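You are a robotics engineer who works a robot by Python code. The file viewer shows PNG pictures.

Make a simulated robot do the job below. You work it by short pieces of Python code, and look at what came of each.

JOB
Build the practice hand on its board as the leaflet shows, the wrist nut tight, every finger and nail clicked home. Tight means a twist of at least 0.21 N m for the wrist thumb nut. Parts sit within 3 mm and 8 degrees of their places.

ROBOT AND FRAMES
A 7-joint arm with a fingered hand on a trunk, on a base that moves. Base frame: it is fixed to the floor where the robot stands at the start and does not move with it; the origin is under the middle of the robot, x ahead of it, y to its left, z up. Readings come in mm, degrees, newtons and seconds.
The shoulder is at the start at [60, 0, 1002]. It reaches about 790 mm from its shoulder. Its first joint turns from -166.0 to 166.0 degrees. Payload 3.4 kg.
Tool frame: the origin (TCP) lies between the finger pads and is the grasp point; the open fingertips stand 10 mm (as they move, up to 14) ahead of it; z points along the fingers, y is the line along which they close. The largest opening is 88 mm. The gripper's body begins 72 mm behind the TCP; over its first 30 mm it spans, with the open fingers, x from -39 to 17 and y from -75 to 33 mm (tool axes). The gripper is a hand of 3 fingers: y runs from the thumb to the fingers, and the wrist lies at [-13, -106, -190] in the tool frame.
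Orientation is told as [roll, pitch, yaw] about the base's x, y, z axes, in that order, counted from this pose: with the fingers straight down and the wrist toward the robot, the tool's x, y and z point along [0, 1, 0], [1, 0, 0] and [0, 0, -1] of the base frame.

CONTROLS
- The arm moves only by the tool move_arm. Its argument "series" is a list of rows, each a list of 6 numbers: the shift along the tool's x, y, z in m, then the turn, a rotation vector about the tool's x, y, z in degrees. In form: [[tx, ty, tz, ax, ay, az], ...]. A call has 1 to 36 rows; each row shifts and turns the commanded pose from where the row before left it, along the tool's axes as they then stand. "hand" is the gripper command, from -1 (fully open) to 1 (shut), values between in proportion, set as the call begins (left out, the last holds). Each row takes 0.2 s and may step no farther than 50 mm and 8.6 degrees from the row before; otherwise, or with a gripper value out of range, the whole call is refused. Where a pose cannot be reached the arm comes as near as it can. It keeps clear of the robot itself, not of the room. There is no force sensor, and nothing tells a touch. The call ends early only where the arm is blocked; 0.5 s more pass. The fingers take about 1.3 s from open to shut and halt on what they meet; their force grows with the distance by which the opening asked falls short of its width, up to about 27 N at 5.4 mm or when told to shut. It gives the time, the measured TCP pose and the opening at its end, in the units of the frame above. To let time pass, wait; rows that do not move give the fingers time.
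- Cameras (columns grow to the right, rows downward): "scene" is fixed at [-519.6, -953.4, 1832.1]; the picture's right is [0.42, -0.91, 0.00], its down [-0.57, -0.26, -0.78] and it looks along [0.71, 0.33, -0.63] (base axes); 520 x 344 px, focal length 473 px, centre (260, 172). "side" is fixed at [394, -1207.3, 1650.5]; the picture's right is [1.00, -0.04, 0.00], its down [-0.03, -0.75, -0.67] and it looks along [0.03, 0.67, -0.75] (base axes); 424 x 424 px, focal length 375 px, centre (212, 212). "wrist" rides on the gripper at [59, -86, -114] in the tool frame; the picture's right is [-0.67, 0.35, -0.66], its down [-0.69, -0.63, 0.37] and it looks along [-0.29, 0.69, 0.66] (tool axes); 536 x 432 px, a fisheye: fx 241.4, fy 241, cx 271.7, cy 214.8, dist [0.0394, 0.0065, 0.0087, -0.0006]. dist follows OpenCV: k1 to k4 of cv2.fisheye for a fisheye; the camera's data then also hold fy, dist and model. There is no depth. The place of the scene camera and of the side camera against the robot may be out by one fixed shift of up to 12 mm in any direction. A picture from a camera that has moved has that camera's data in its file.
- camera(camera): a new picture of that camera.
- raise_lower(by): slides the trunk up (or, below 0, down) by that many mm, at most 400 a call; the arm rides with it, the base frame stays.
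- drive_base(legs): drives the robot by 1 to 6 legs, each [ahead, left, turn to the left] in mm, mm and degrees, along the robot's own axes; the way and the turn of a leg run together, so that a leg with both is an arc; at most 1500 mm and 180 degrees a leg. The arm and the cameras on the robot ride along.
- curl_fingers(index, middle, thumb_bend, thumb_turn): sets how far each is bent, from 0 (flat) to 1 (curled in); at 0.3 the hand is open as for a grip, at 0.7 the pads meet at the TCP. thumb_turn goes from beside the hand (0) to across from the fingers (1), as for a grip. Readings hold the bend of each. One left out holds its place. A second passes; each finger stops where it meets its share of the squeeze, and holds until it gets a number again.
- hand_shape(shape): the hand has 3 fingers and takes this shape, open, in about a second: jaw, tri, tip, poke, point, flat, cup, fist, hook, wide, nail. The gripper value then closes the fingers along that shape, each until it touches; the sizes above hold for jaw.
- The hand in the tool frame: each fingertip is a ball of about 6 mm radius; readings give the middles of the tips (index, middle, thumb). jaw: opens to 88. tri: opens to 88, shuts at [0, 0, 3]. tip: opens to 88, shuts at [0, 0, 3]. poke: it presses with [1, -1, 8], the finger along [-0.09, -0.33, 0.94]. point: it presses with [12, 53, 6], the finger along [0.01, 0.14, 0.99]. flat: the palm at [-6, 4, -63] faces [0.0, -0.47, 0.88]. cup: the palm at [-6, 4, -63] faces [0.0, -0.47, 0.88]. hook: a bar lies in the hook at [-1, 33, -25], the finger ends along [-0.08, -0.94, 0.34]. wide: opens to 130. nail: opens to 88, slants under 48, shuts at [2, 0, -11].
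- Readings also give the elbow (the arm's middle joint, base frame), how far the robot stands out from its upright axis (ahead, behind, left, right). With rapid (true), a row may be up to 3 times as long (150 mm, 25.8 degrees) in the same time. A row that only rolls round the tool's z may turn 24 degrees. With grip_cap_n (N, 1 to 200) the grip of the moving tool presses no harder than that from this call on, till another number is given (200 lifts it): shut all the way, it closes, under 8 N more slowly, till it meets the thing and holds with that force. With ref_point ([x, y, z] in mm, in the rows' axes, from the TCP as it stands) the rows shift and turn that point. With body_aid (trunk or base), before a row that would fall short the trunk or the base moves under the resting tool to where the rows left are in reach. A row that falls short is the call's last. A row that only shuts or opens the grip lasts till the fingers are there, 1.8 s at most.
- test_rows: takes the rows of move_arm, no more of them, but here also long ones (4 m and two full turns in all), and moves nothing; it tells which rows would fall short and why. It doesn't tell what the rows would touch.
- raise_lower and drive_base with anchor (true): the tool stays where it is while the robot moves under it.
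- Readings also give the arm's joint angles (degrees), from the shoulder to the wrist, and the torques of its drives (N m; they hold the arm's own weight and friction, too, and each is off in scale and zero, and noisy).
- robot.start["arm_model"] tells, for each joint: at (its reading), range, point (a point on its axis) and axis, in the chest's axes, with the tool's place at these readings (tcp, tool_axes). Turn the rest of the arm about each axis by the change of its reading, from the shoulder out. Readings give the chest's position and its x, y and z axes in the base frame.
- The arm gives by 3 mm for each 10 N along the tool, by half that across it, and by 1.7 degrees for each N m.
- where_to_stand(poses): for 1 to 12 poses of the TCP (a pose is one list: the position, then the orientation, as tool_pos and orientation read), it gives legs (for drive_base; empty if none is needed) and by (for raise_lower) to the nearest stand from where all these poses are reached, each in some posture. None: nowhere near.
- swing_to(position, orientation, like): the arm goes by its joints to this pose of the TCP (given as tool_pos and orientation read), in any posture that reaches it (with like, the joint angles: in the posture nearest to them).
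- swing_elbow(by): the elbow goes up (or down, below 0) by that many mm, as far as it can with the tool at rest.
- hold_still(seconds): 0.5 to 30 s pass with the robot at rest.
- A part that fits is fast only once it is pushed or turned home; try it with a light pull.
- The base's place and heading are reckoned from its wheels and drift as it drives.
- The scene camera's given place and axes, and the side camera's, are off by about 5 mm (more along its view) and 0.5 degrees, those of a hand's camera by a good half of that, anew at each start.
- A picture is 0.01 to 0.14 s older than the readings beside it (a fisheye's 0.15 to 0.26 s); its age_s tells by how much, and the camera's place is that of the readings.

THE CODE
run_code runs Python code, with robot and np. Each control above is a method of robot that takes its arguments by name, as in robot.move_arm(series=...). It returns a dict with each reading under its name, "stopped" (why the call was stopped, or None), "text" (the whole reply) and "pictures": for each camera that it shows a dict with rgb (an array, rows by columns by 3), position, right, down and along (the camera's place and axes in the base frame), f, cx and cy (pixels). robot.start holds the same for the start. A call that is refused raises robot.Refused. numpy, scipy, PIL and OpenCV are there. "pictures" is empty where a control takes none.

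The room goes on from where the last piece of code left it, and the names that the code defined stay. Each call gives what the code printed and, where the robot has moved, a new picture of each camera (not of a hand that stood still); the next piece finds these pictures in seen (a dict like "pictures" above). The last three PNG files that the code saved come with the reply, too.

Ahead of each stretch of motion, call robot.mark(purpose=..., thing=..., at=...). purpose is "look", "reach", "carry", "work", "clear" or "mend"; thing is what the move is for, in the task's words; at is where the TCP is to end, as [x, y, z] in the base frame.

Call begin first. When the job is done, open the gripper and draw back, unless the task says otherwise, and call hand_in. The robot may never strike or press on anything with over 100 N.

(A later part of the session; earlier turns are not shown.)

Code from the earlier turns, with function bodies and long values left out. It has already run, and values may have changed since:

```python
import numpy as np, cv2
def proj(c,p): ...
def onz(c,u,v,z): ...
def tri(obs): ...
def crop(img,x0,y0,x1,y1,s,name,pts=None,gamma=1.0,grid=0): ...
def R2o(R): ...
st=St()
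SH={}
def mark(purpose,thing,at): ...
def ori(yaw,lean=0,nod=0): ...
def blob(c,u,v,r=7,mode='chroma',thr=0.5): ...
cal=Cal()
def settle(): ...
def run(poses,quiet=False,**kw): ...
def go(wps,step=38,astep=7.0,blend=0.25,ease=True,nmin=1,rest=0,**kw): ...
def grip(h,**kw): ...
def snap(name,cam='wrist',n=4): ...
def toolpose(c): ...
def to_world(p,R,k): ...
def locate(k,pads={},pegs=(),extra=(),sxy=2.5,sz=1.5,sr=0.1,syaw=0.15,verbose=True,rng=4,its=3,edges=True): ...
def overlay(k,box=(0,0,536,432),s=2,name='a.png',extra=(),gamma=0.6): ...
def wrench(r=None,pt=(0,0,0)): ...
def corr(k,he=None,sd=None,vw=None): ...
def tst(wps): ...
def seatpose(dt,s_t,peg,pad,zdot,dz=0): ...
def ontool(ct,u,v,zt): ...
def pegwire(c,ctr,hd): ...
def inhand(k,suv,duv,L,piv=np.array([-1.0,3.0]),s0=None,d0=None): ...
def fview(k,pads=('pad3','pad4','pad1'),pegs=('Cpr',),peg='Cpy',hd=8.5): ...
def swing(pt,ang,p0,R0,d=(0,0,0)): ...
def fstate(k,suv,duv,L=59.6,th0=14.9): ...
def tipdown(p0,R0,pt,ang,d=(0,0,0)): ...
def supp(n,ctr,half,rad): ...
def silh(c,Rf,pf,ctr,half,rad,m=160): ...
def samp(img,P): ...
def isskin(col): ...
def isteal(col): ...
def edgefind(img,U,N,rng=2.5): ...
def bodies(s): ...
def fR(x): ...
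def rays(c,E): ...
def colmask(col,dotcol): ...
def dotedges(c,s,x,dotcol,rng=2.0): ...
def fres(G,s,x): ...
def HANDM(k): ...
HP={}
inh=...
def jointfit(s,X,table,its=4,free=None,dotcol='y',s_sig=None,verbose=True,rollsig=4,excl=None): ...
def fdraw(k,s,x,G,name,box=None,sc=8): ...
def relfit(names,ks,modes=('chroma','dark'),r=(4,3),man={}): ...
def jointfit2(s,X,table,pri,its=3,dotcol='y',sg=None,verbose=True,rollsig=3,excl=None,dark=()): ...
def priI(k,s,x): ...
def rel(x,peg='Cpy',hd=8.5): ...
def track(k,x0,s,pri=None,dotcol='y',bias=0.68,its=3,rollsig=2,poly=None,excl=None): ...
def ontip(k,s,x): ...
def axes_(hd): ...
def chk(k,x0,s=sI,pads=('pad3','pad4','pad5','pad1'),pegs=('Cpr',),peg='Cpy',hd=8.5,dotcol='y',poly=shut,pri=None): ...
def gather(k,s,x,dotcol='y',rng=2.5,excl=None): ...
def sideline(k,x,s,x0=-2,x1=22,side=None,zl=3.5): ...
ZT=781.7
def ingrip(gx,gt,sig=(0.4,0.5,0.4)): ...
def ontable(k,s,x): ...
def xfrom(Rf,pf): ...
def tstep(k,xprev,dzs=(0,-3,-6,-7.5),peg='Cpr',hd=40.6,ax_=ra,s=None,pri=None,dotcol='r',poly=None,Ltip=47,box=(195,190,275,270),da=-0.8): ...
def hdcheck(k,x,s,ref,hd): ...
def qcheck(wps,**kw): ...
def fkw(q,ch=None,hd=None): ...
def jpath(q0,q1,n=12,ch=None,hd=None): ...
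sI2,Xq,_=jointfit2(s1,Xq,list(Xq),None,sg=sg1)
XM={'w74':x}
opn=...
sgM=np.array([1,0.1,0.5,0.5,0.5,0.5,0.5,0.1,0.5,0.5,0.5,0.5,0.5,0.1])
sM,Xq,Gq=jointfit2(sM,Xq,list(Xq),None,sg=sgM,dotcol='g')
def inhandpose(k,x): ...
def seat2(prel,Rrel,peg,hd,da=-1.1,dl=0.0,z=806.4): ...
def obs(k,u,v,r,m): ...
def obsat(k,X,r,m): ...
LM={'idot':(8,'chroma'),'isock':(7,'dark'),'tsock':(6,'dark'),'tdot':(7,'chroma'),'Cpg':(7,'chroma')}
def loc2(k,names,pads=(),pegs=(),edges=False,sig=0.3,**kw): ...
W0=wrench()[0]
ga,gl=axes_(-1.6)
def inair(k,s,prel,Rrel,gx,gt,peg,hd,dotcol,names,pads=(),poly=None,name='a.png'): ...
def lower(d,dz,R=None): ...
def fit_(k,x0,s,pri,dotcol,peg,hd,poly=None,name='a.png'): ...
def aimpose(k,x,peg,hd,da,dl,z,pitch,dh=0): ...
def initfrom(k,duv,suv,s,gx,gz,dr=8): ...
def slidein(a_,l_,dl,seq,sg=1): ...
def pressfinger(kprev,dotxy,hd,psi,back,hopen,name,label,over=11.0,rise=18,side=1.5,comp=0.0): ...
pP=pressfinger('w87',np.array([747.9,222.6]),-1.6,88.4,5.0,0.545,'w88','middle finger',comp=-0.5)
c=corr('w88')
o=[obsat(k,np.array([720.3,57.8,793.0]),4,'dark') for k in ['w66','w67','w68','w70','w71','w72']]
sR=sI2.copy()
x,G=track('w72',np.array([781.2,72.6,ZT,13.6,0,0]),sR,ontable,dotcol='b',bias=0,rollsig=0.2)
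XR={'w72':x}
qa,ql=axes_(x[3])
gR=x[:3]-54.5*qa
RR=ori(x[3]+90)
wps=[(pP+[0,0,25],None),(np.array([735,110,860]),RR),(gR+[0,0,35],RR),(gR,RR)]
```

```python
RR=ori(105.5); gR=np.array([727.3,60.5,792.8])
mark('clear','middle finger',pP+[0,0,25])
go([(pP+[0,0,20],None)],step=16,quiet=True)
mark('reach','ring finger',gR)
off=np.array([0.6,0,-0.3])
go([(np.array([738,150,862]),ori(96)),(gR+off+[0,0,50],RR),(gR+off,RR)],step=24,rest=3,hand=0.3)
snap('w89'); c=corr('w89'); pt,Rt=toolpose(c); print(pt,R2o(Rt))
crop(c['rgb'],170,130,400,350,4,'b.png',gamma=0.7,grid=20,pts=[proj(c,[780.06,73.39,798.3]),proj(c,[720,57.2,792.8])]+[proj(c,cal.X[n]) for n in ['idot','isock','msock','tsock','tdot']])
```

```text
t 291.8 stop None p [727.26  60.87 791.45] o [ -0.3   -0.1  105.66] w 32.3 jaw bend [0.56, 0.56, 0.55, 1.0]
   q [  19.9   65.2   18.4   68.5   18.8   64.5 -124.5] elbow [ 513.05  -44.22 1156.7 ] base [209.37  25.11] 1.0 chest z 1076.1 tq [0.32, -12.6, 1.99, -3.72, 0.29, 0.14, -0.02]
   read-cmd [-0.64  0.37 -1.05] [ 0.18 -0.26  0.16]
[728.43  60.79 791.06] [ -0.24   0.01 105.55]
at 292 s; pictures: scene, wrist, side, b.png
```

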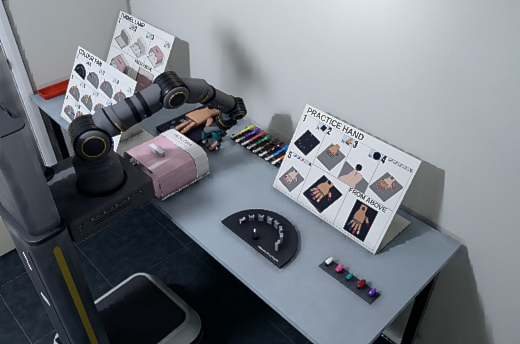

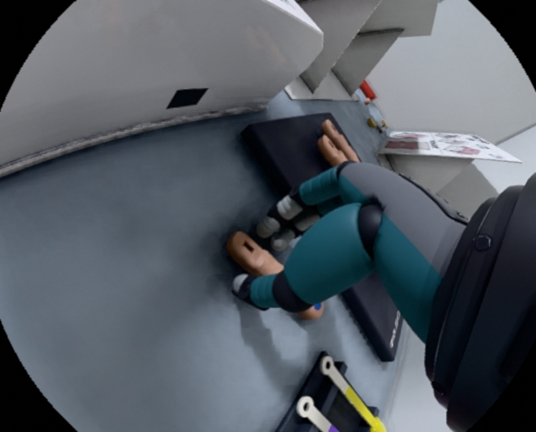

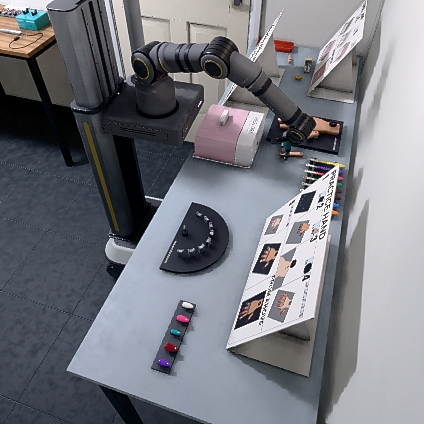

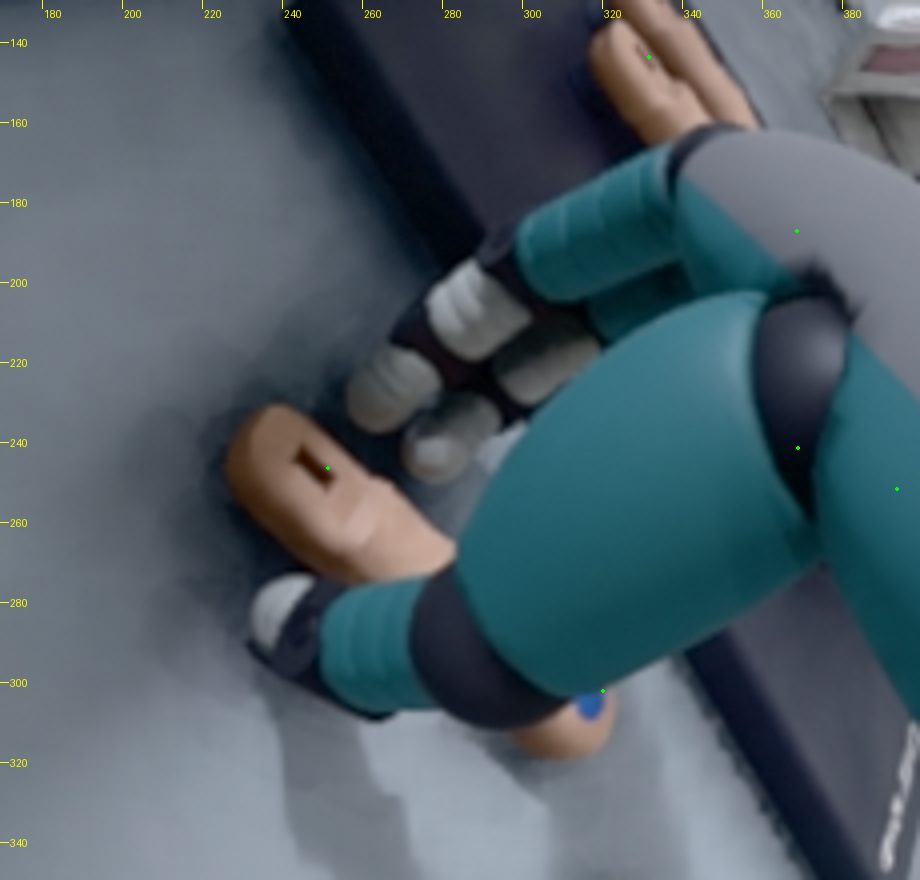

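```python
k='w89'; c=corr(k)
print(cal.X['swy'],proj(c,cal.X['swy']),blob(c,326.7,364.5,3,'dark'),proj(c,cal.X['isock']),blob(c,331,143.3,4,'dark'))
crop(c['rgb'],230,100,420,380,4,'c.png',gamma=0.6,grid=20)
locate(k,extra=[(cal.X['isock'],np.array(blob(c,331,143.3,4,'dark')),0.5)],edges=True,sxy=1.5,sz=1.2)
overlay(k,box=(220,90,420,400),s=4)
HP[k]=opn; pt,Rt=toolpose(corr(k))
x,G=track(k,np.r_[779,71,ZT,14.8,0,0],sR,ontable,dotcol='b',bias=0,rollsig=0.2); print(x,inhandpose(k,x)[0]); XR[k]=x; fdraw(k,sR,x,G,'b.png')
```

```text
[813.33  47.33 799.31] [330.35 362.86] [327.56 364.89] [331.74 143.69] [333.82 141.55]
view w89 [-0.52 -2.69  1.4   0.08 -0.03  0.1 ] {'x': 3.94} edges 30 0.18 tool [727.8  58.3 792.6] [ -0.29  -0.06 105.65]
[778.43  68.85 781.92  13.73   0.45  -0.02] [-51.55  -3.51  10.93]
at 292 s; pictures: c.png, a.png, b.png
```

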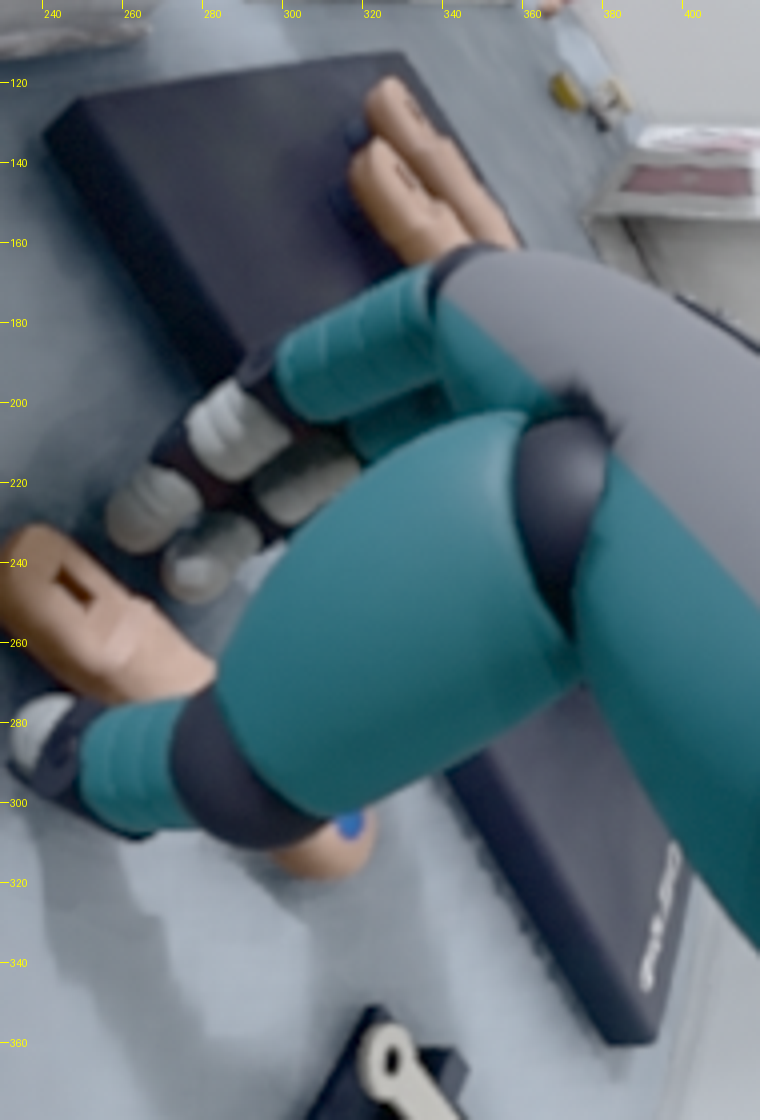

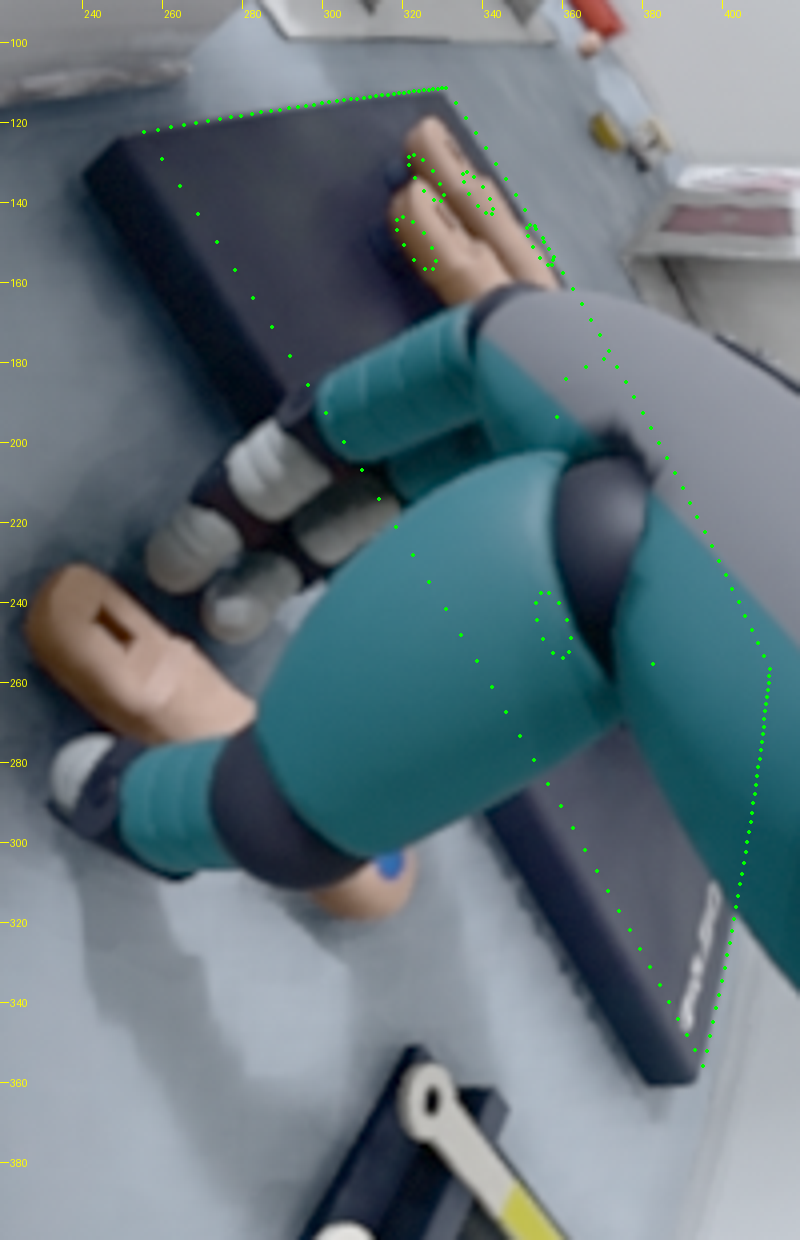

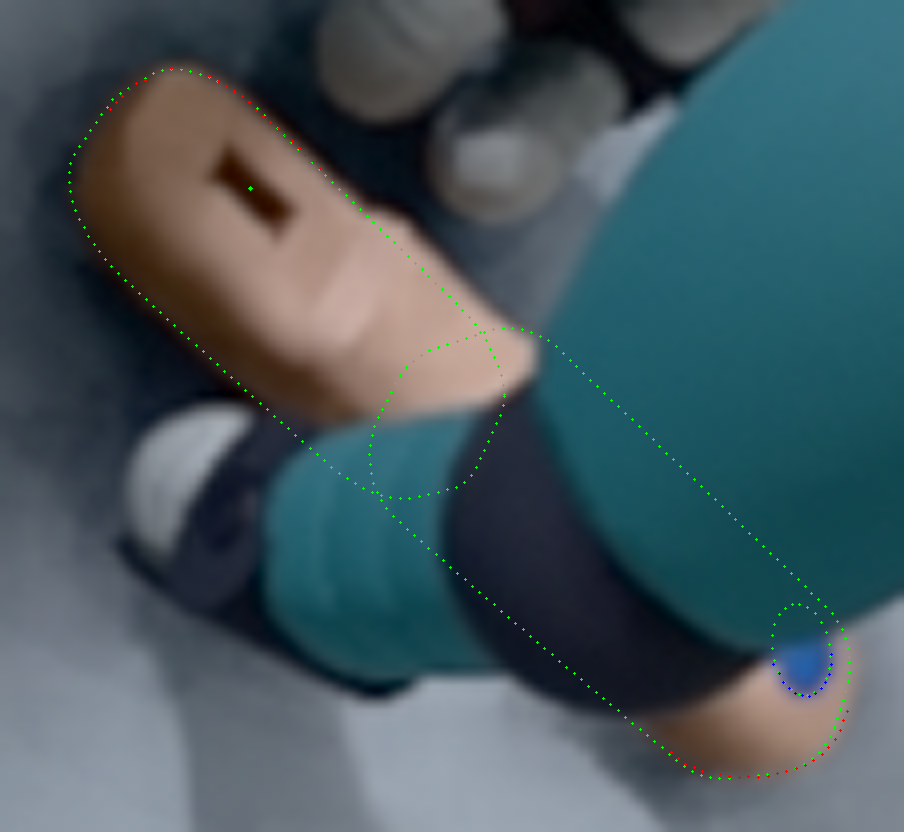

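```python
cal.view[k]=np.zeros(6)
locate(k,extra=[(cal.X['isock'],np.array([331,143.2]),0.4),(cal.X['msock'],np.array([333.5,127.0]),0.5)],edges=True,sxy=0.8,sz=1.2)
x,G=track(k,XR[k],sR,ontable,dotcol='b',bias=0,rollsig=0.2); print(x,inhandpose(k,x)[0]); XR[k]=x
qa,ql=axes_(x[3]); gR=x[:3]-54.6*qa-1.0*ql; gR[2]=792.5; RR=ori(x[3]+90)
p,R=to_world(gR,RR,k); print(p-st.cp,R2o(R)); R=ori(R2o(R)[2])
go([(p,R)],nmin=2,quiet=True)
grip(1,grip_cap_n=12); settle()
snap('w90'); print(st.r['fingertips'])
cal.view['w90']=cal.view['w89'].copy()
c=corr('w90'); print(proj(c,cal.X['isock']),proj(c,cal.X['msock']))
crop(c['rgb'],305,105,365,165,14,'c.png',gamma=0.7,grid=5,pts=[proj(c,cal.X['isock']),proj(c,cal.X['msock'])])
HP['w90']=inh
x,G=track('w90',XR['w89'],sR,ontable,dotcol='b',bias=0,rollsig=3); print(x,inhandpose('w90',x)[0]); XR['w90']=x; fdraw('w90',sR,x,G,'b.png')
```

```text
view w89 [-0.24 -0.71  1.54  0.05 -0.01  0.1 ] {'x': 1.4} edges 30 0.24 tool [728.03  60.22 792.68] [ -0.26  -0.04 105.65]
[778.69  70.81 781.94  13.7    0.45  -0.02] [-51.59  -3.48  10.97]
[-2.15 -3.32 -0.18] [  0.26   0.04 103.55]
t 294.2 stop None p [723.88  59.35 793.05] o [ -0.3    0.   103.46] w 12.0 jaw bend [0.66, 0.65, 0.64, 1.0]
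   q [  20.7   64.    18.5   70.9   19.7   62.7 -123.8] elbow [ 507.98  -43.98 1163.1 ] base [209.37  25.11] 1.0 chest z 1076.1 tq [-0.23, -12.09, 2.12, -4.02, 0.31, 0.24, 0.03]
   read-cmd [-1.87  2.17  0.73] [ 0.07 -0.29 -0.09]
[[4.5, 9.6, 2.9], [-9.9, 10.4, 3.6], [0.5, -13.2, 2.3]]
[329.22 143.57] [330.72 126.19]
[779.92  69.8  782.47  10.94   0.71   0.13] [-55.7   -2.38  10.82]
at 295 s; pictures: scene, wrist, side, c.png, b.png
```

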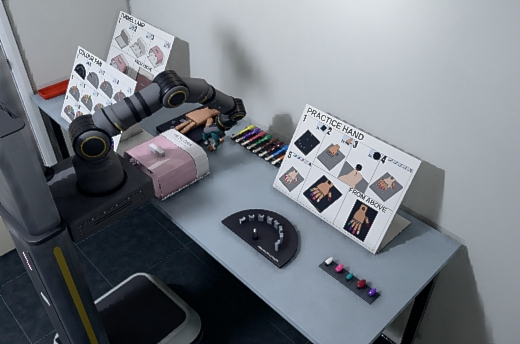

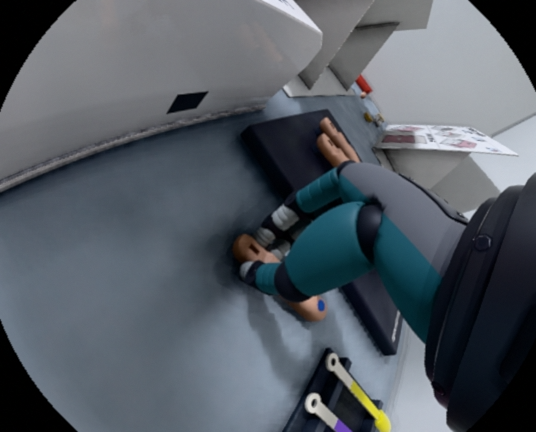

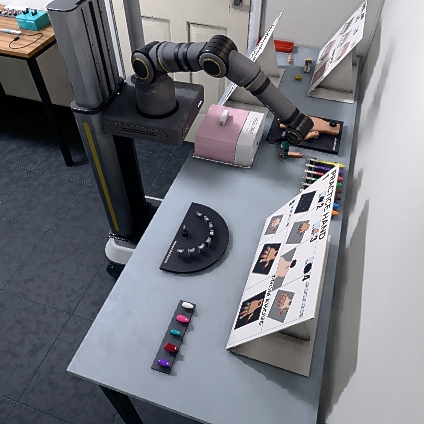

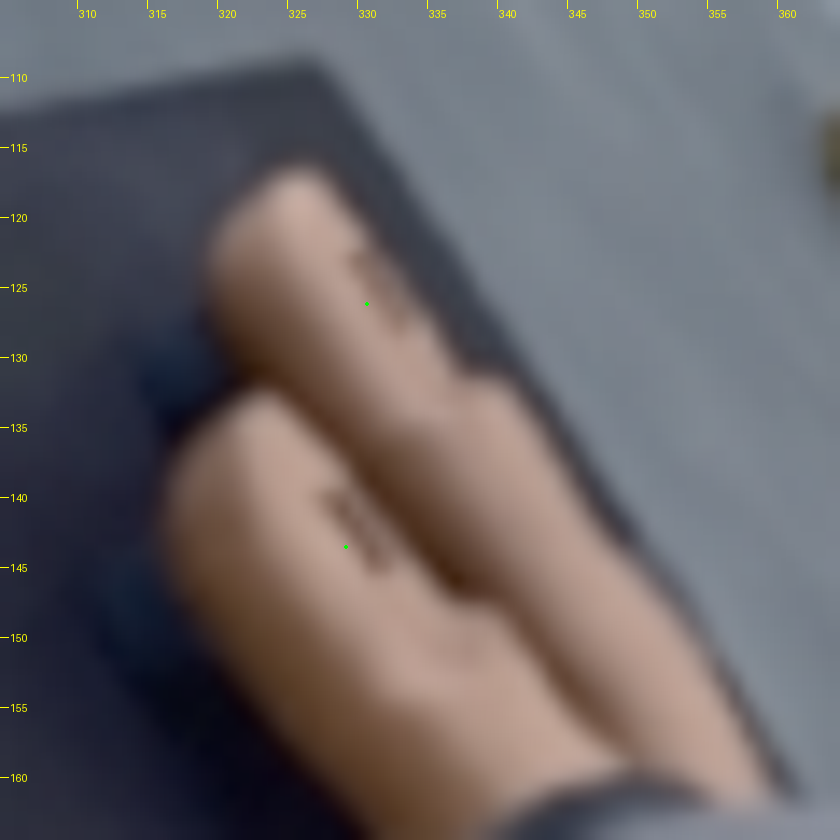

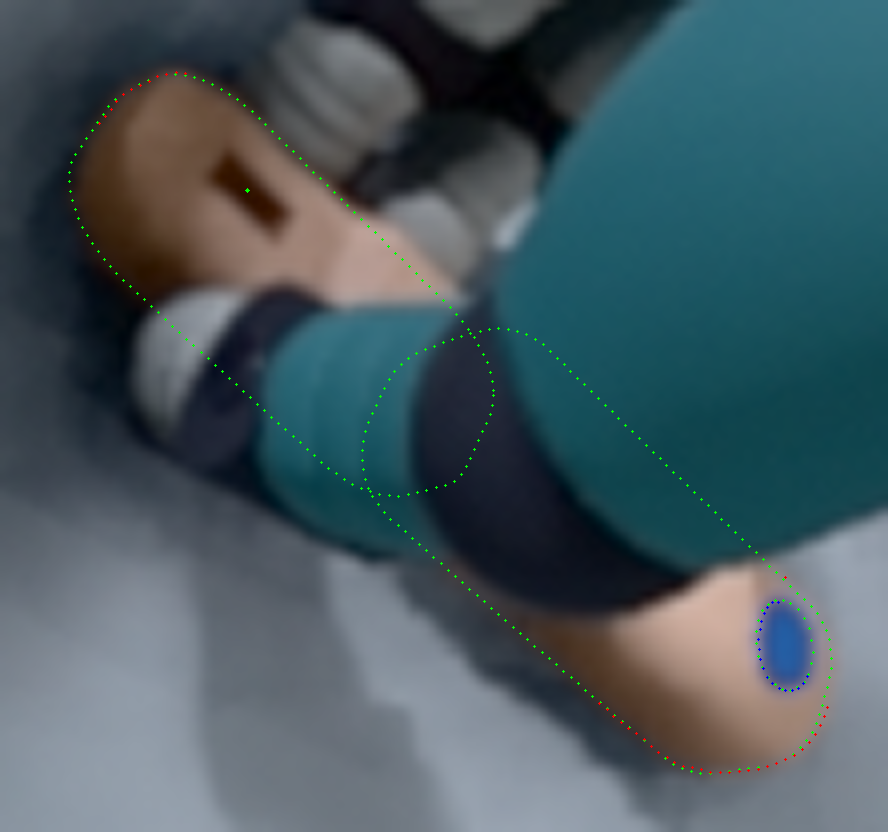

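```python
cal.view['w90']=np.zeros(6)
locate('w90',extra=[(cal.X['isock'],np.array([329.9,142.6]),0.3),(cal.X['msock'],np.array([331.5,125.2]),0.4)],edges=True,sxy=0.8,sz=1.2)
Xq={'w89':XR['w89'],'w90':XR['w90']}
sR,Xq,Gq=jointfit2(sR,Xq,list(Xq),None,sg=sgM,dotcol='b'); XR.update(Xq)
prelR,RrelR=inhandpose('w90',XR['w90']); gtR=prelR+RrelR@np.array([55,0,8.]); print(prelR,gtR)
def hoverpose(prel,Rrel,peg,hd,da,dl,z,pitch,dh=0):
    a,l=axes_(hd); R0=ori(90); v=-(R0@Rrel[:,0]); R=ori(90+hd+dh-np.degrees(np.arctan2(v[1],v[0])))
    p0=np.degrees(np.arcsin(v[2])); _,R=tipdown(np.zeros(3),R,np.zeros(3),p0-pitch+1e-6)
    return np.r_[cal.X[peg][:2],807+z]+da*a+dl*l-R@prel,R
pH,RH=hoverpose(prelR,RrelR,'Cpb',-11.5,-3.8,0.6,10.3,6,dh=-0.8); print(pH,R2o(RH))
wps=[(st.cp+[0,0,35],None),(np.array([715,130,862]),ori(98)),(pH+[0,-5,35],RH),(pH,RH)]
print(qcheck(wps)[0]); tst(wps)
```

```text
view w90 [-0.24 -1.08  1.07  0.02 -0.02  0.13] {'x': 0.74} edges 28 0.35 tool [725.17  58.64 792.67] [ -0.12  -0.06 103.56]
{'L': 62.8, 'T': 16.6, 'e': 10.6, 'w': 8.3, 'rx': 6.6, 'ry': 6.9, 'rz': 5.2, 'Ts': 11.1, 'e2': 10.1, 'w2': 8.2, 'sx': 9.0, 'sy': 5.2, 'sz': 3.5, 'rd': 3.9} bias -0.0
w89 [779.03  71.15 781.66  14.11  -0.    -0.03] sd [0.2  0.27 0.18 0.22 0.1  0.2 ] rms 0.33
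w90 [780.03  69.61 781.75  11.56   0.01   0.01] sd [0.21 0.25 0.19 0.22 0.1  0.2 ] rms 0.3
[-55.88  -2.21  11.03] [-0.93 -0.28  2.93]
[693.22 257.67 822.32] [-6.11  0.   79.7 ]
min clearance 33 ('cam', 'lamp') at [693.0, 258.0, 822.0] | end 33 ('cam', 'lamp') ik err 0.0 q [   6.   48.   28.  100.   37.   20. -104.] elbow [ 485.   23. 1230.]
every row is in reach
at 295 s; pictures: scene, wrist, side
```

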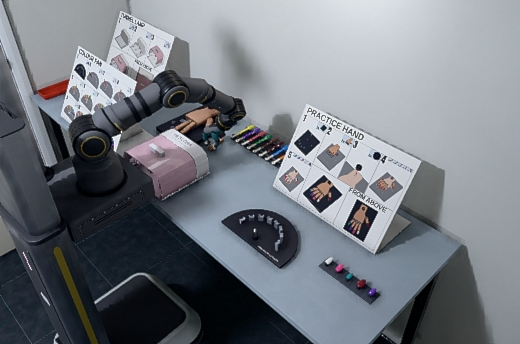

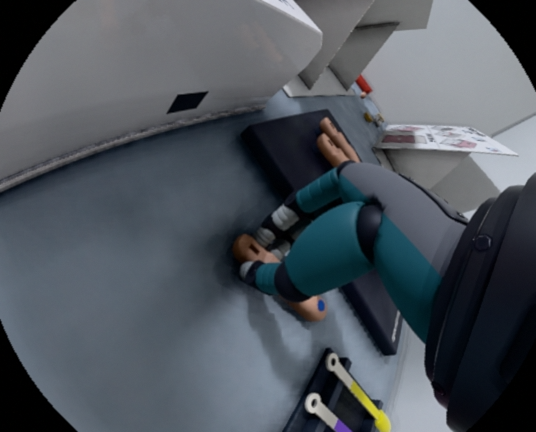

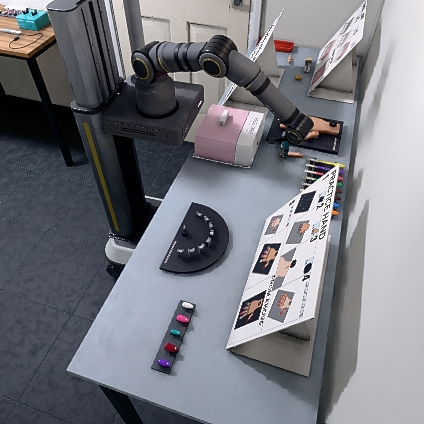

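```python
pH,RH=hoverpose(prelR,RrelR,'Cpb',-11.5,-3.8,0.9,12.5,6,dh=-0.8)
off=np.array([0.5,-0.3,0.0])
mark('carry','ring finger',pH+[0,0,-7])
go([(st.cp+[0,0,35],None),(np.array([715,130,862]),ori(98)),(pH+off+[0,-3,35],RH),(pH+off+[0,0,8],RH),(pH+off,RH)],step=26,rest=4)
snap('w91'); W0=wrench()[0]; print(st.r['fingertips'])
loc2('w91',['idot','isock','msock'],sxy=2,syaw=0.15,sz=0.8)
p,R=toolpose(corr('w91'))
XR['w91']=fit_('w91',xfrom(R@RrelR,p+R@prelR),sR,ingrip(55,gtR,(1,1,0.3)),'b','Cpb',-11.5); print(inhandpose('w91',XR['w91'])[0],prelR)
print(blob(SH['w90'],321.5,306,7,'chroma'),blob(SH['w91'],321.5,306,7,'chroma'),blob(SH['w90'],254,249,7,'dark'),blob(SH['w91'],254,249,7,'dark'))
crop(SH['w91']['rgb'],200,220,350,370,6,'c.png',gamma=0.6,grid=10,pts=pegwire(corr('w91'),cal.X['Cpb'],-11.5))
```

```text
t 297.9 stop None p [693.38 257.16 823.25] o [-6.1  -0.3  79.76] w 12.0 jaw bend [0.67, 0.66, 0.64, 1.0]
   q [   6.2   48.2   28.    99.3   36.6   19.9 -103.5] elbow [ 485.62   27.13 1225.8 ] base [209.37  25.11] 1.0 chest z 1076.5 tq [-0.21, -10.38, 2.72, -3.83, 0.18, 0.03, 0.01]
   read-cmd [-0.4  -0.51 -1.27] [ 0.3  -0.04  0.06]
[[4.5, 9.6, 2.9], [-9.9, 10.4, 3.6], [0.5, -13.2, 2.3]]
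view w91 [-1.18  1.2  -0.7  -0.    0.01 -0.03] {'x': 0.18} edges 0  tool [692.96 259.11 822.86] [-6.02 -0.18 79.72]
  res {'idot': [-0.01, 0.22], 'isock': [0.14, -0.33], 'msock': [-0.16, 0.09]}
w91 [-3.87  2.67  9.15 -0.68  4.3  -2.3 ] tip z 811.22 n 28 [32, 30]
[-56.21  -1.55  12.67] [-55.88  -2.21  11.03]
[320.78 305.14] [319.32 306.01] [253.19 248.19] [254.09 248.67]
at 298 s; pictures: scene, wrist, side, a.png, c.png
```

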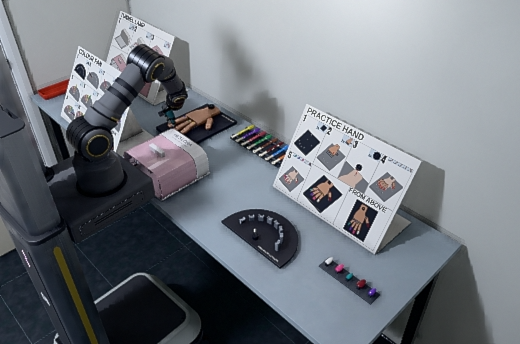

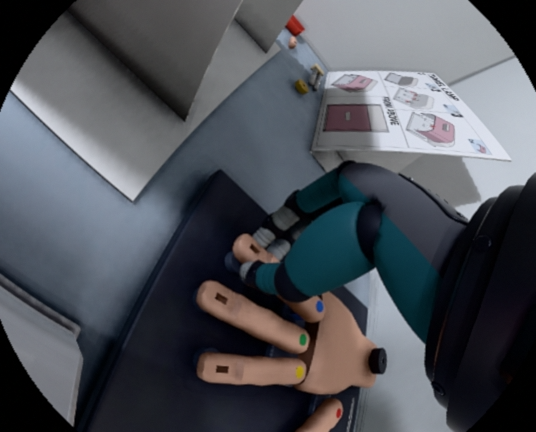

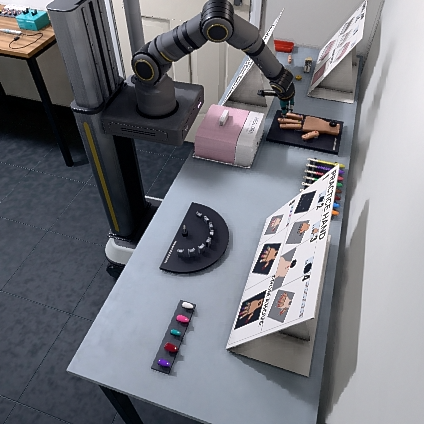

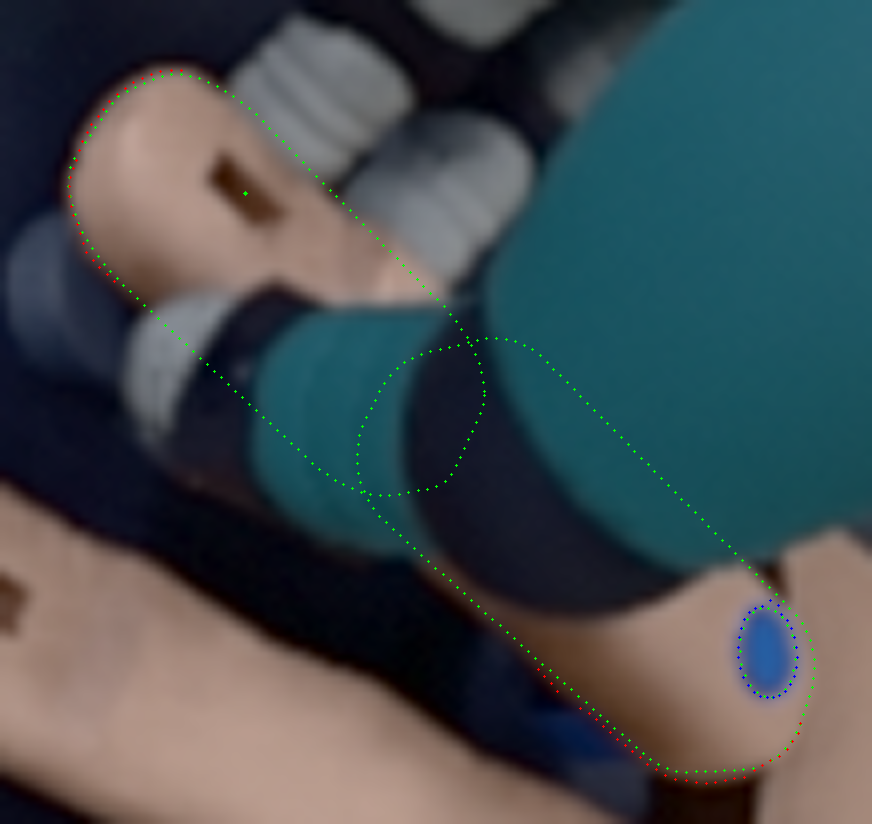

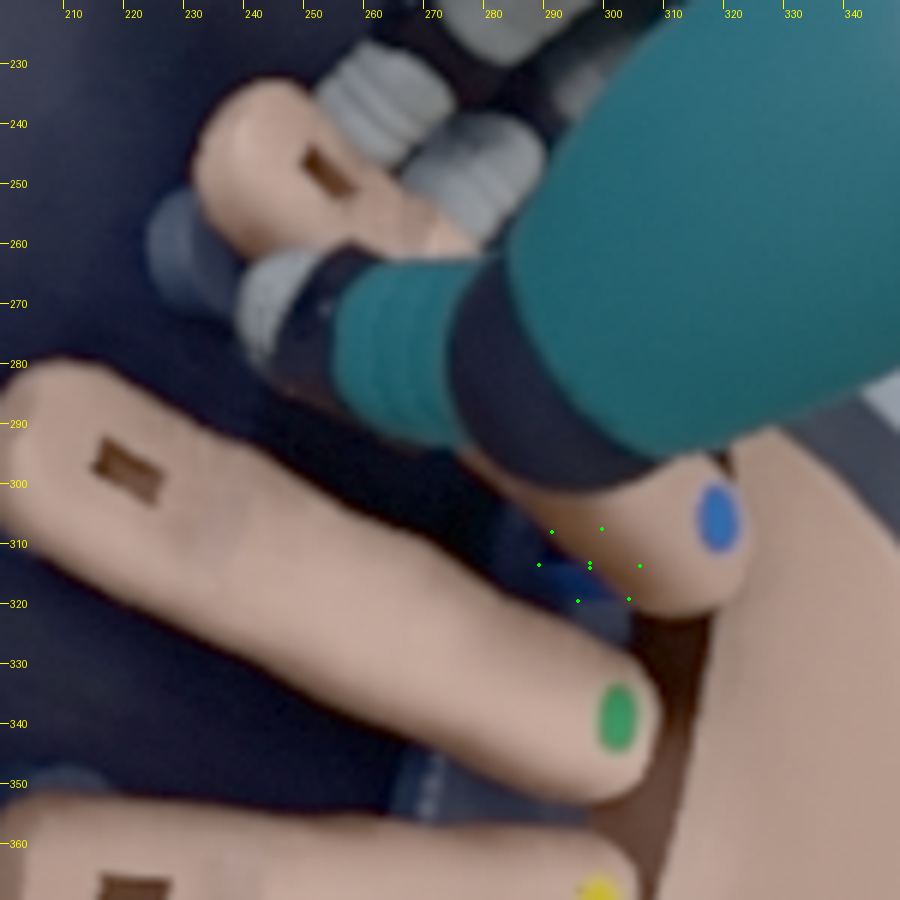

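```python
o=obsat('w91',np.array([747.9,222.6,823.2]),7,'chroma'); MD=onz(o[0],o[1],o[2],823.2); print('mdot',MD,MD-cal.X['Cpg'])
cal.X['mdot']=MD.copy(); LM['mdot']=(7,'chroma')
ba,bl=axes_(-11.5)
slidein(ba,bl,-1.3,[(0,0,0),(0,-0.4,0.2),(0,-1.6,0.5),(0.1,-2.8,1.2),(1.0,-3.0,1.6),(2.0,-3.0,2.0),(3.0,-3.0,2.4),(3.9,-3.2,3.0),(4.3,-3.5,3.8),(3.9,-4.0,4.6),(3.5,-4.5,5.2),(3.5,-4.5,5.2),(3.5,-4.5,5.2),(3.5,-4.5,5.2)])
snap('w92'); print(wrench()[0]-W0)
loc2('w92',['idot','isock','msock','mdot'],sxy=2,syaw=0.15,sz=0.8)
XR['w92']=tstep('w92',XR['w91']+np.r_[3.3*ba[:2]-1.3*bl[:2],-1.5,0,2,0],peg='Cpb',hd=-11.5,ax_=ba,s=sR,pri=ingrip(55,gtR,(1,1,0.5)),dotcol='b',poly=inh,Ltip=65,box=None,da=0,dzs=(0,-3,-5,-7.5))
```

```text
mdot [747.75 223.   823.2 ] [-0.91  0.58 12.25]
t 300.8 stop None p [697.16 258.18 819.25] o [-0.9   0.   79.66] w 12.8 jaw bend [0.67, 0.67, 0.64, 1.0]
   q [  3.5  50.7  24.1  93.4  35.   27.4 -98.5] elbow [ 490.94   31.32 1214.3 ] base [209.37  25.11] 1.0 chest z 1076.5 tq [0.27, -11.03, 2.22, -4.42, 0.2, -0.36, -0.04]
   read-cmd [-0.06  2.53 -0.79] [ 0.    0.01 -0.04]
[-1.35 -0.01  0.87]
view w92 [-0.97  1.5  -0.36 -0.    0.01 -0.02] {'x': 0.05} edges 0  tool [697.11 258.04 818.56] [-0.87  0.05 79.66]
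  res {'idot': [0.03, 0.21], 'isock': [0.18, -0.25], 'msock': [-0.18, 0.04], 'mdot': [-0.05, 0.02]}
0 74 [-0.08  3.42  3.76 -0.62  3.21 -7.44] 807.12
-3 71 [-0.1   3.91  3.81 -0.4   3.2  -8.92] 807.19
-5 75 [-0.08  3.33  3.76 -0.7   3.23 -7.34] 807.1
-7.5 77 [-0.07  3.14  3.73 -0.81  3.22 -6.89] 807.07
at 301 s; pictures: scene, wrist, side, b.png
```

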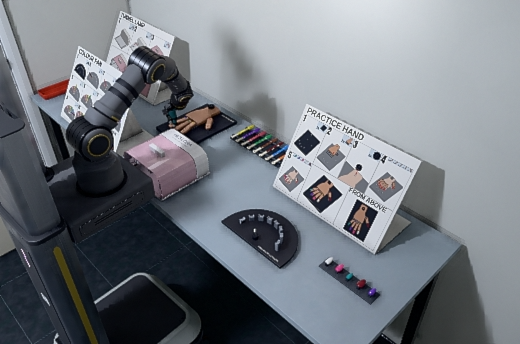

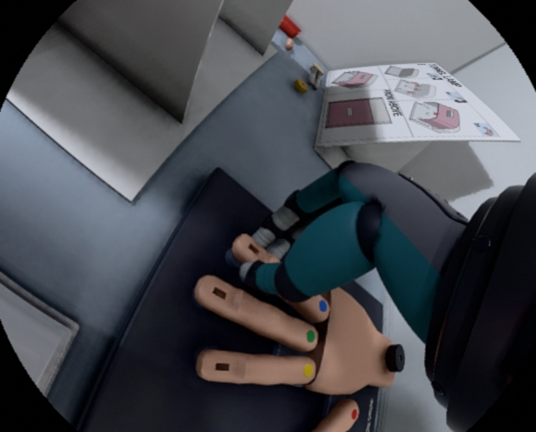

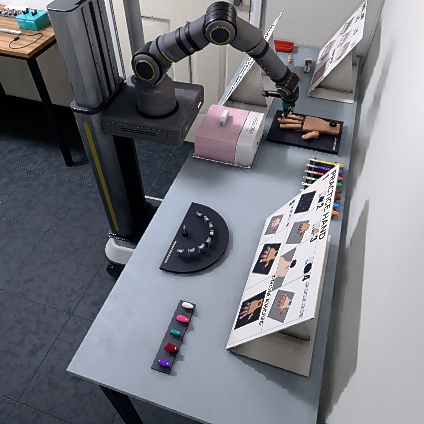

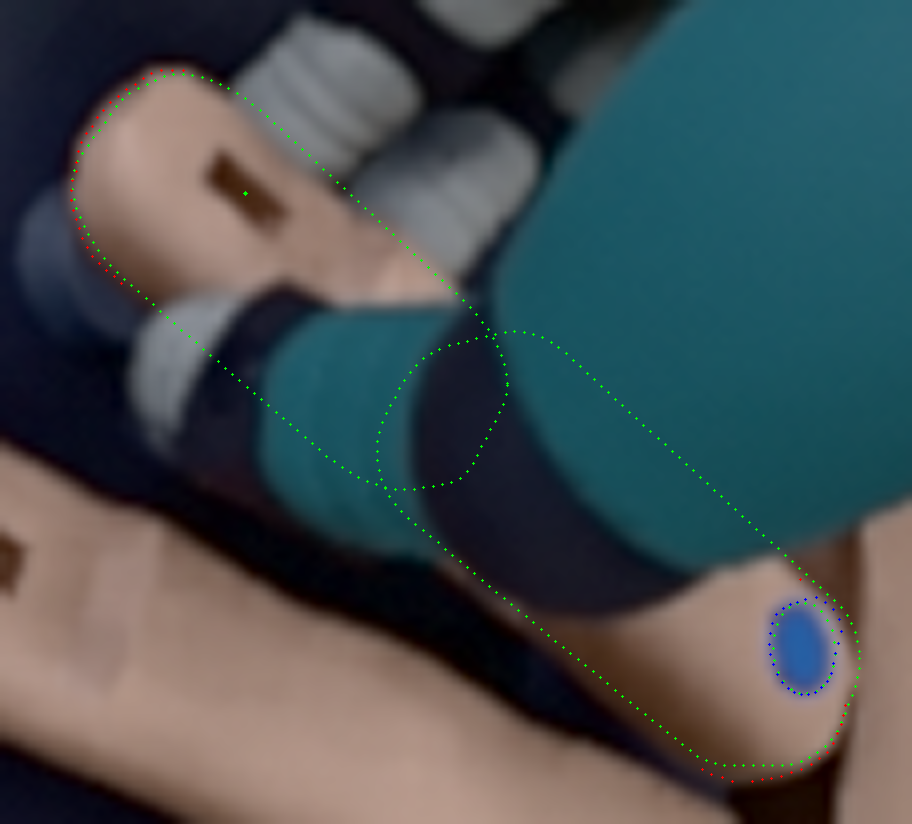

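```python
x0=initfrom('w92',(323,305),(253.5,249),sR,55,gtR[2],dr=7); print(rel(x0,'Cpb',-11.5),(fR(x0)@np.array([62.8,0,11.1])+x0[:3]).round(2),cal.X['pad4'])
slidein(ba,bl,-0.3,[(-0.3,-0.2,1.0),(-0.5,-0.6,2.2),(-0.3,-1.0,3.4),(0,-1.3,4.2),(0,-1.3,4.2),(0,-1.3,4.2),(0,-1.3,4.2)])
snap('w93'); print(wrench()[0]-W0)
loc2('w93',['idot','isock','msock','mdot'],sxy=2,syaw=0.15,sz=0.8)
c=corr('w93'); o=obsat('w93',np.array([751.5,244.5,823.2]),7,'chroma'); D=onz(c,o[1],o[2],823.2); o=obs('w93',253.5,249,7,'dark'); S=onz(c,o[1],o[2],817.6)
print(D-cal.X['Cpb'],S-cal.X['pad4'],np.linalg.norm((D-S)[:2]))
crop(c['rgb'],200,220,350,370,6,'c.png',gamma=0.6,grid=10,pts=[proj(c,D),proj(c,S)])
```

```text
[-0.23  1.16  3.18 -1.26  2.63  0.  ] [690.58 259.16 818.39] [690.87 256.53 806.45]
t 302.3 stop None p [697.01 257.7  818.75] o [ 2.8   0.1  79.66] w 12.8 jaw bend [0.67, 0.67, 0.64, 1.0]
   q [  2.3  52.1  22.3  89.9  34.2  32.4 -95.2] elbow [ 494.41   34.13 1213.  ] base [209.37  25.11] 1.0 chest z 1076.5 tq [-0.29, -11.47, 2.47, -3.77, 0.3, 0.03, 0.02]
   read-cmd [-0.37  2.39  0.01] [-0.19 -0.46 -0.03]
[ 1.19  0.07 -0.31]
view w93 [-1.11  0.96 -1.14 -0.01  0.03 -0.02] {'x': 0.09} edges 0  tool [697.18 257.51 817.92] [ 2.85  0.1  79.6 ]
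  res {'idot': [-0.07, 0.23], 'isock': [0.22, -0.2], 'msock': [-0.12, 0.04], 'mdot': [-0.08, -0.04]}
[-0.42  0.98 12.19] [ 0.13  2.43 11.15] 62.418815667840356
at 302 s; pictures: scene, wrist, side, c.png
```

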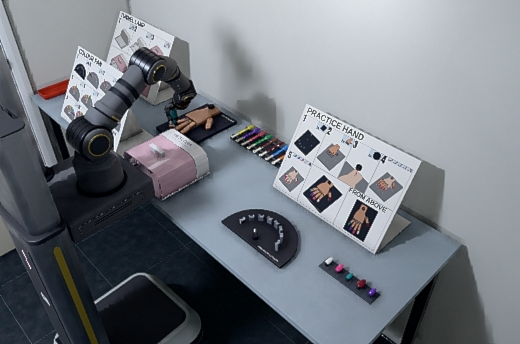

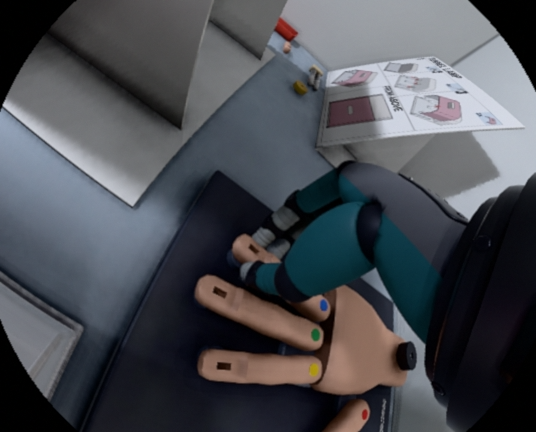

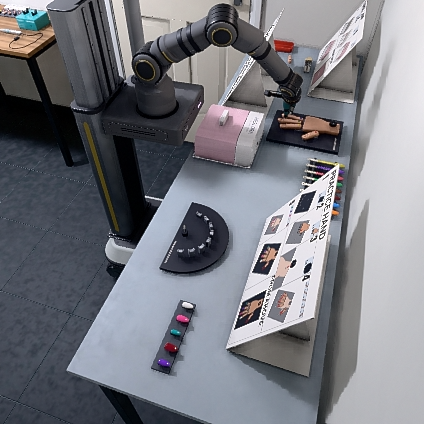

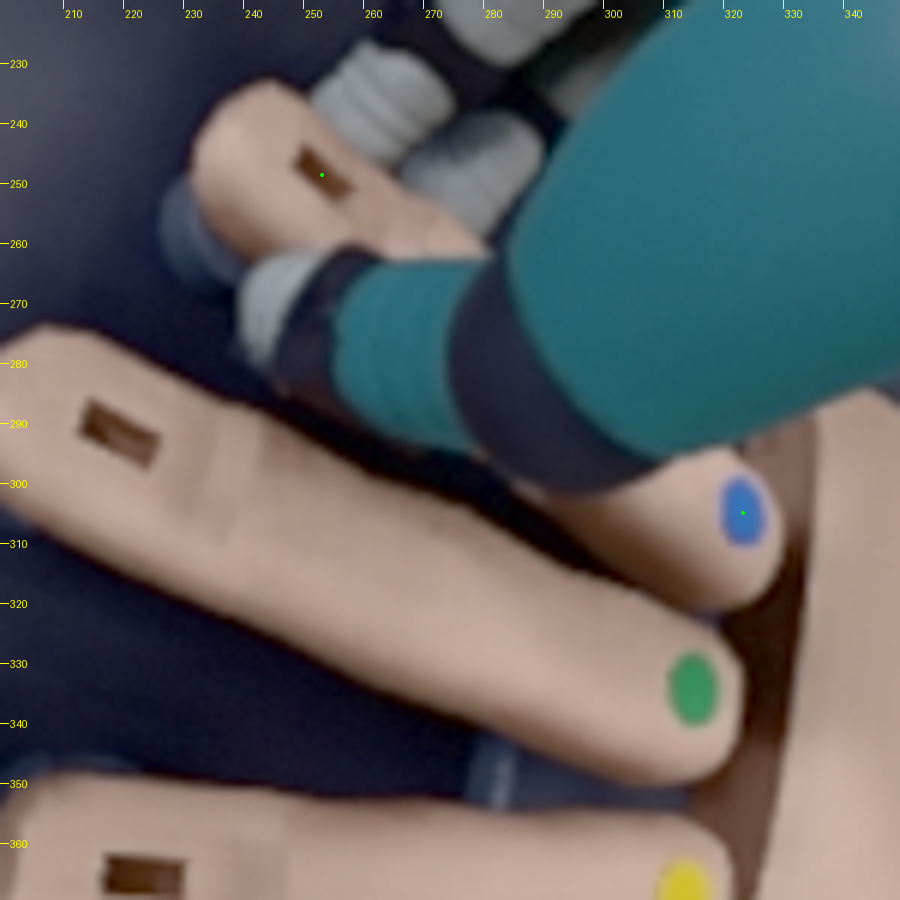

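```python
go([(st.cp-1.7*bl,None)],nmin=2,rest=3)
snap('w94'); print(wrench()[0]-W0)
loc2('w94',['idot','isock','msock','mdot'],sxy=2,syaw=0.15,sz=0.8)
c=corr('w94'); o=obsat('w94',D,7,'chroma'); D=onz(c,o[1],o[2],823.2); o=obsat('w94',S,7,'dark'); S=onz(c,o[1],o[2],817.6)
print(D-cal.X['Cpb'],S-cal.X['pad4'],np.linalg.norm((D-S)[:2]))
crop(c['rgb'],200,220,350,370,6,'c.png',gamma=0.6,grid=10,pts=[proj(c,D),proj(c,S)])
```

```text
t 303.6 stop None p [697.18 255.43 818.75] o [ 3.1  -0.2  79.56] w 12.8 jaw bend [0.67, 0.66, 0.64, 1.0]
   q [  2.8  52.3  22.5  89.8  34.3  32.9 -95.4] elbow [ 495.72   33.1  1209.  ] base [209.37  25.11] 1.0 chest z 1076.5 tq [-0.27, -10.89, 2.32, -3.93, 0.26, 0.06, 0.02]
   read-cmd [0.14 1.78 0.01] [ 0.16 -0.22 -0.14]
[-0.32 -0.23  0.8 ]
view w94 [-1.2   1.06 -0.85 -0.01  0.02  0.02] {'x': 0.1} edges 0  tool [696.74 256.23 818.17] [ 3.3  -0.18 79.61]
  res {'idot': [-0.02, 0.2], 'isock': [0.18, -0.22], 'msock': [-0.16, 0.12], 'mdot': [-0.04, -0.09]}
[-0.51  0.72 12.19] [-0.12  1.19 11.15] 62.363192968044174
at 304 s; pictures: scene, wrist, side, c.png
```

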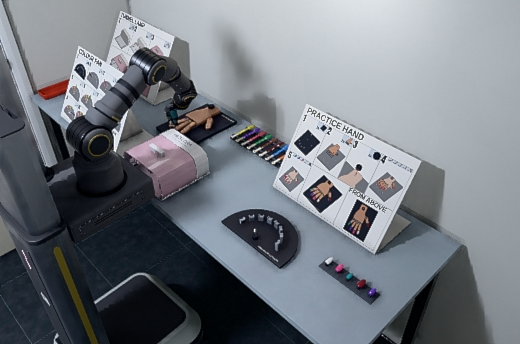

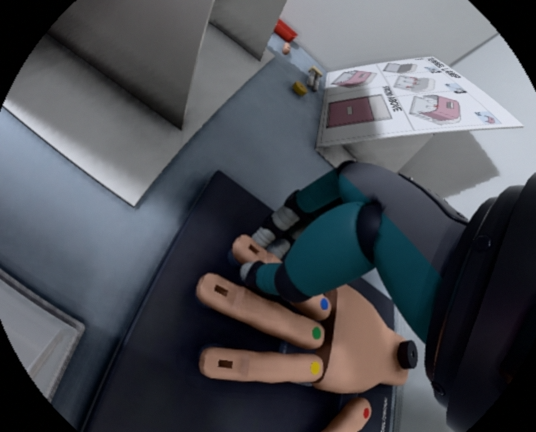

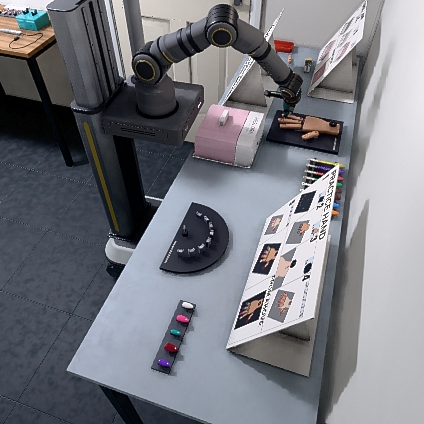

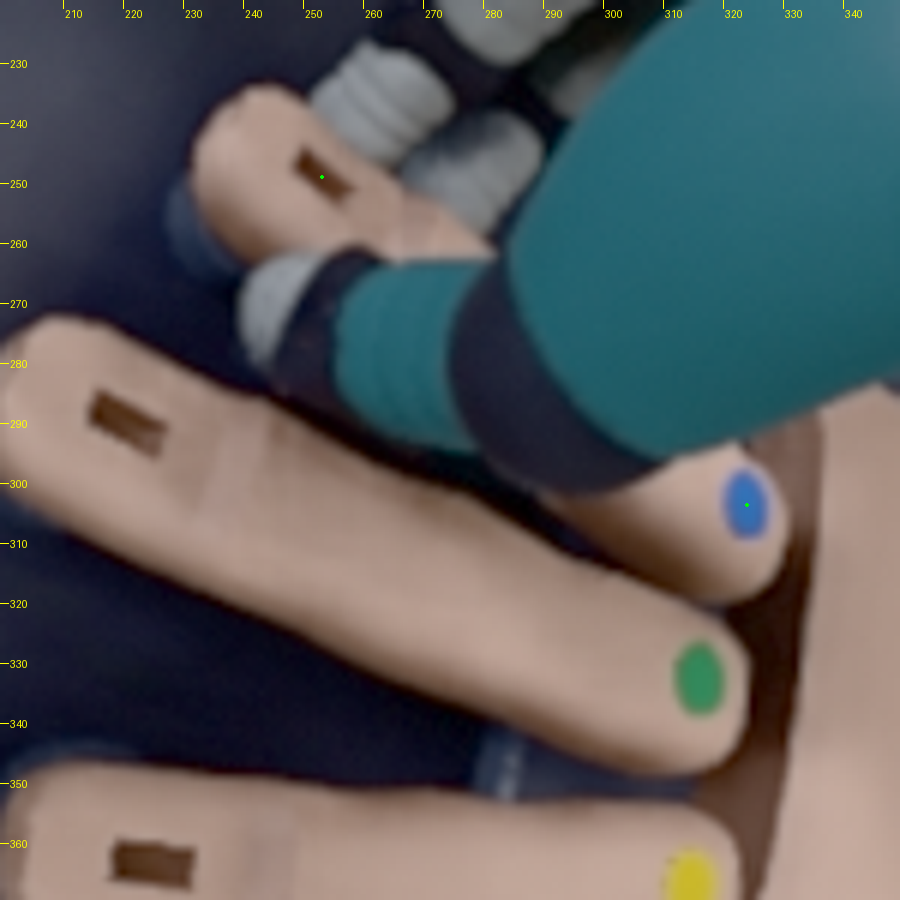

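```python
pP=pressfinger('w94',np.array([751.7,244.5]),-11.5,78.5,5.0,0.57,'w95','ring finger',side=1.8,comp=-2.0,over=12)
loc2('w95',['idot','isock','msock','mdot'],pads=['pad5'],sxy=2,syaw=0.15,sz=1)
c=corr('w95'); o=obsat('w95',S,7,'dark'); S=onz(c,o[1],o[2],817.6); print(S,S-cal.X['pad4'])
crop(c['rgb'],110,150,340,400,4,'b.png',gamma=0.6,grid=20,pts=[proj(c,S),proj(c,D)])
```

```text
t 309.1 stop None p [746.28 245.39 831.55] o [-0.3  -0.5  78.36] w 0.2 jaw bend [0.72, 0.72, 0.74, 1.0]
   q [  0.3  55.4  18.2  78.8  33.7  37.1 -94.1] elbow [ 501.29   41.41 1199.  ] base [209.33  25.2 ] 1.0 chest z 1075.7 tq [1.76, -0.84, -3.35, 1.44, -1.72, -0.81, -0.22]
   read-cmd [-0.42  3.14 11.75] [ 0.43 -0.39 -0.14]
[[4.8, -2.7, 2.3], [-9.9, 0.9, 2.2], [-1.8, 2.0, -0.6]] [-1.53  2.85 23.68]
view w95 [0.31 0.55 0.43 0.02 0.02 0.03] {'x': 0.02, 'pad5': 0.07} edges 0  tool [746.01 245.55 831.72] [-0.28 -0.5  78.44]
  res {'idot': [-0.15, 0.4], 'isock': [0.43, -0.07], 'msock': [-0.07, -0.07], 'mdot': [0.01, 0.02]}
[690.56 257.33 817.6 ] [-0.31  0.8  11.15]
at 309 s; pictures: scene, wrist, side, b.png
```

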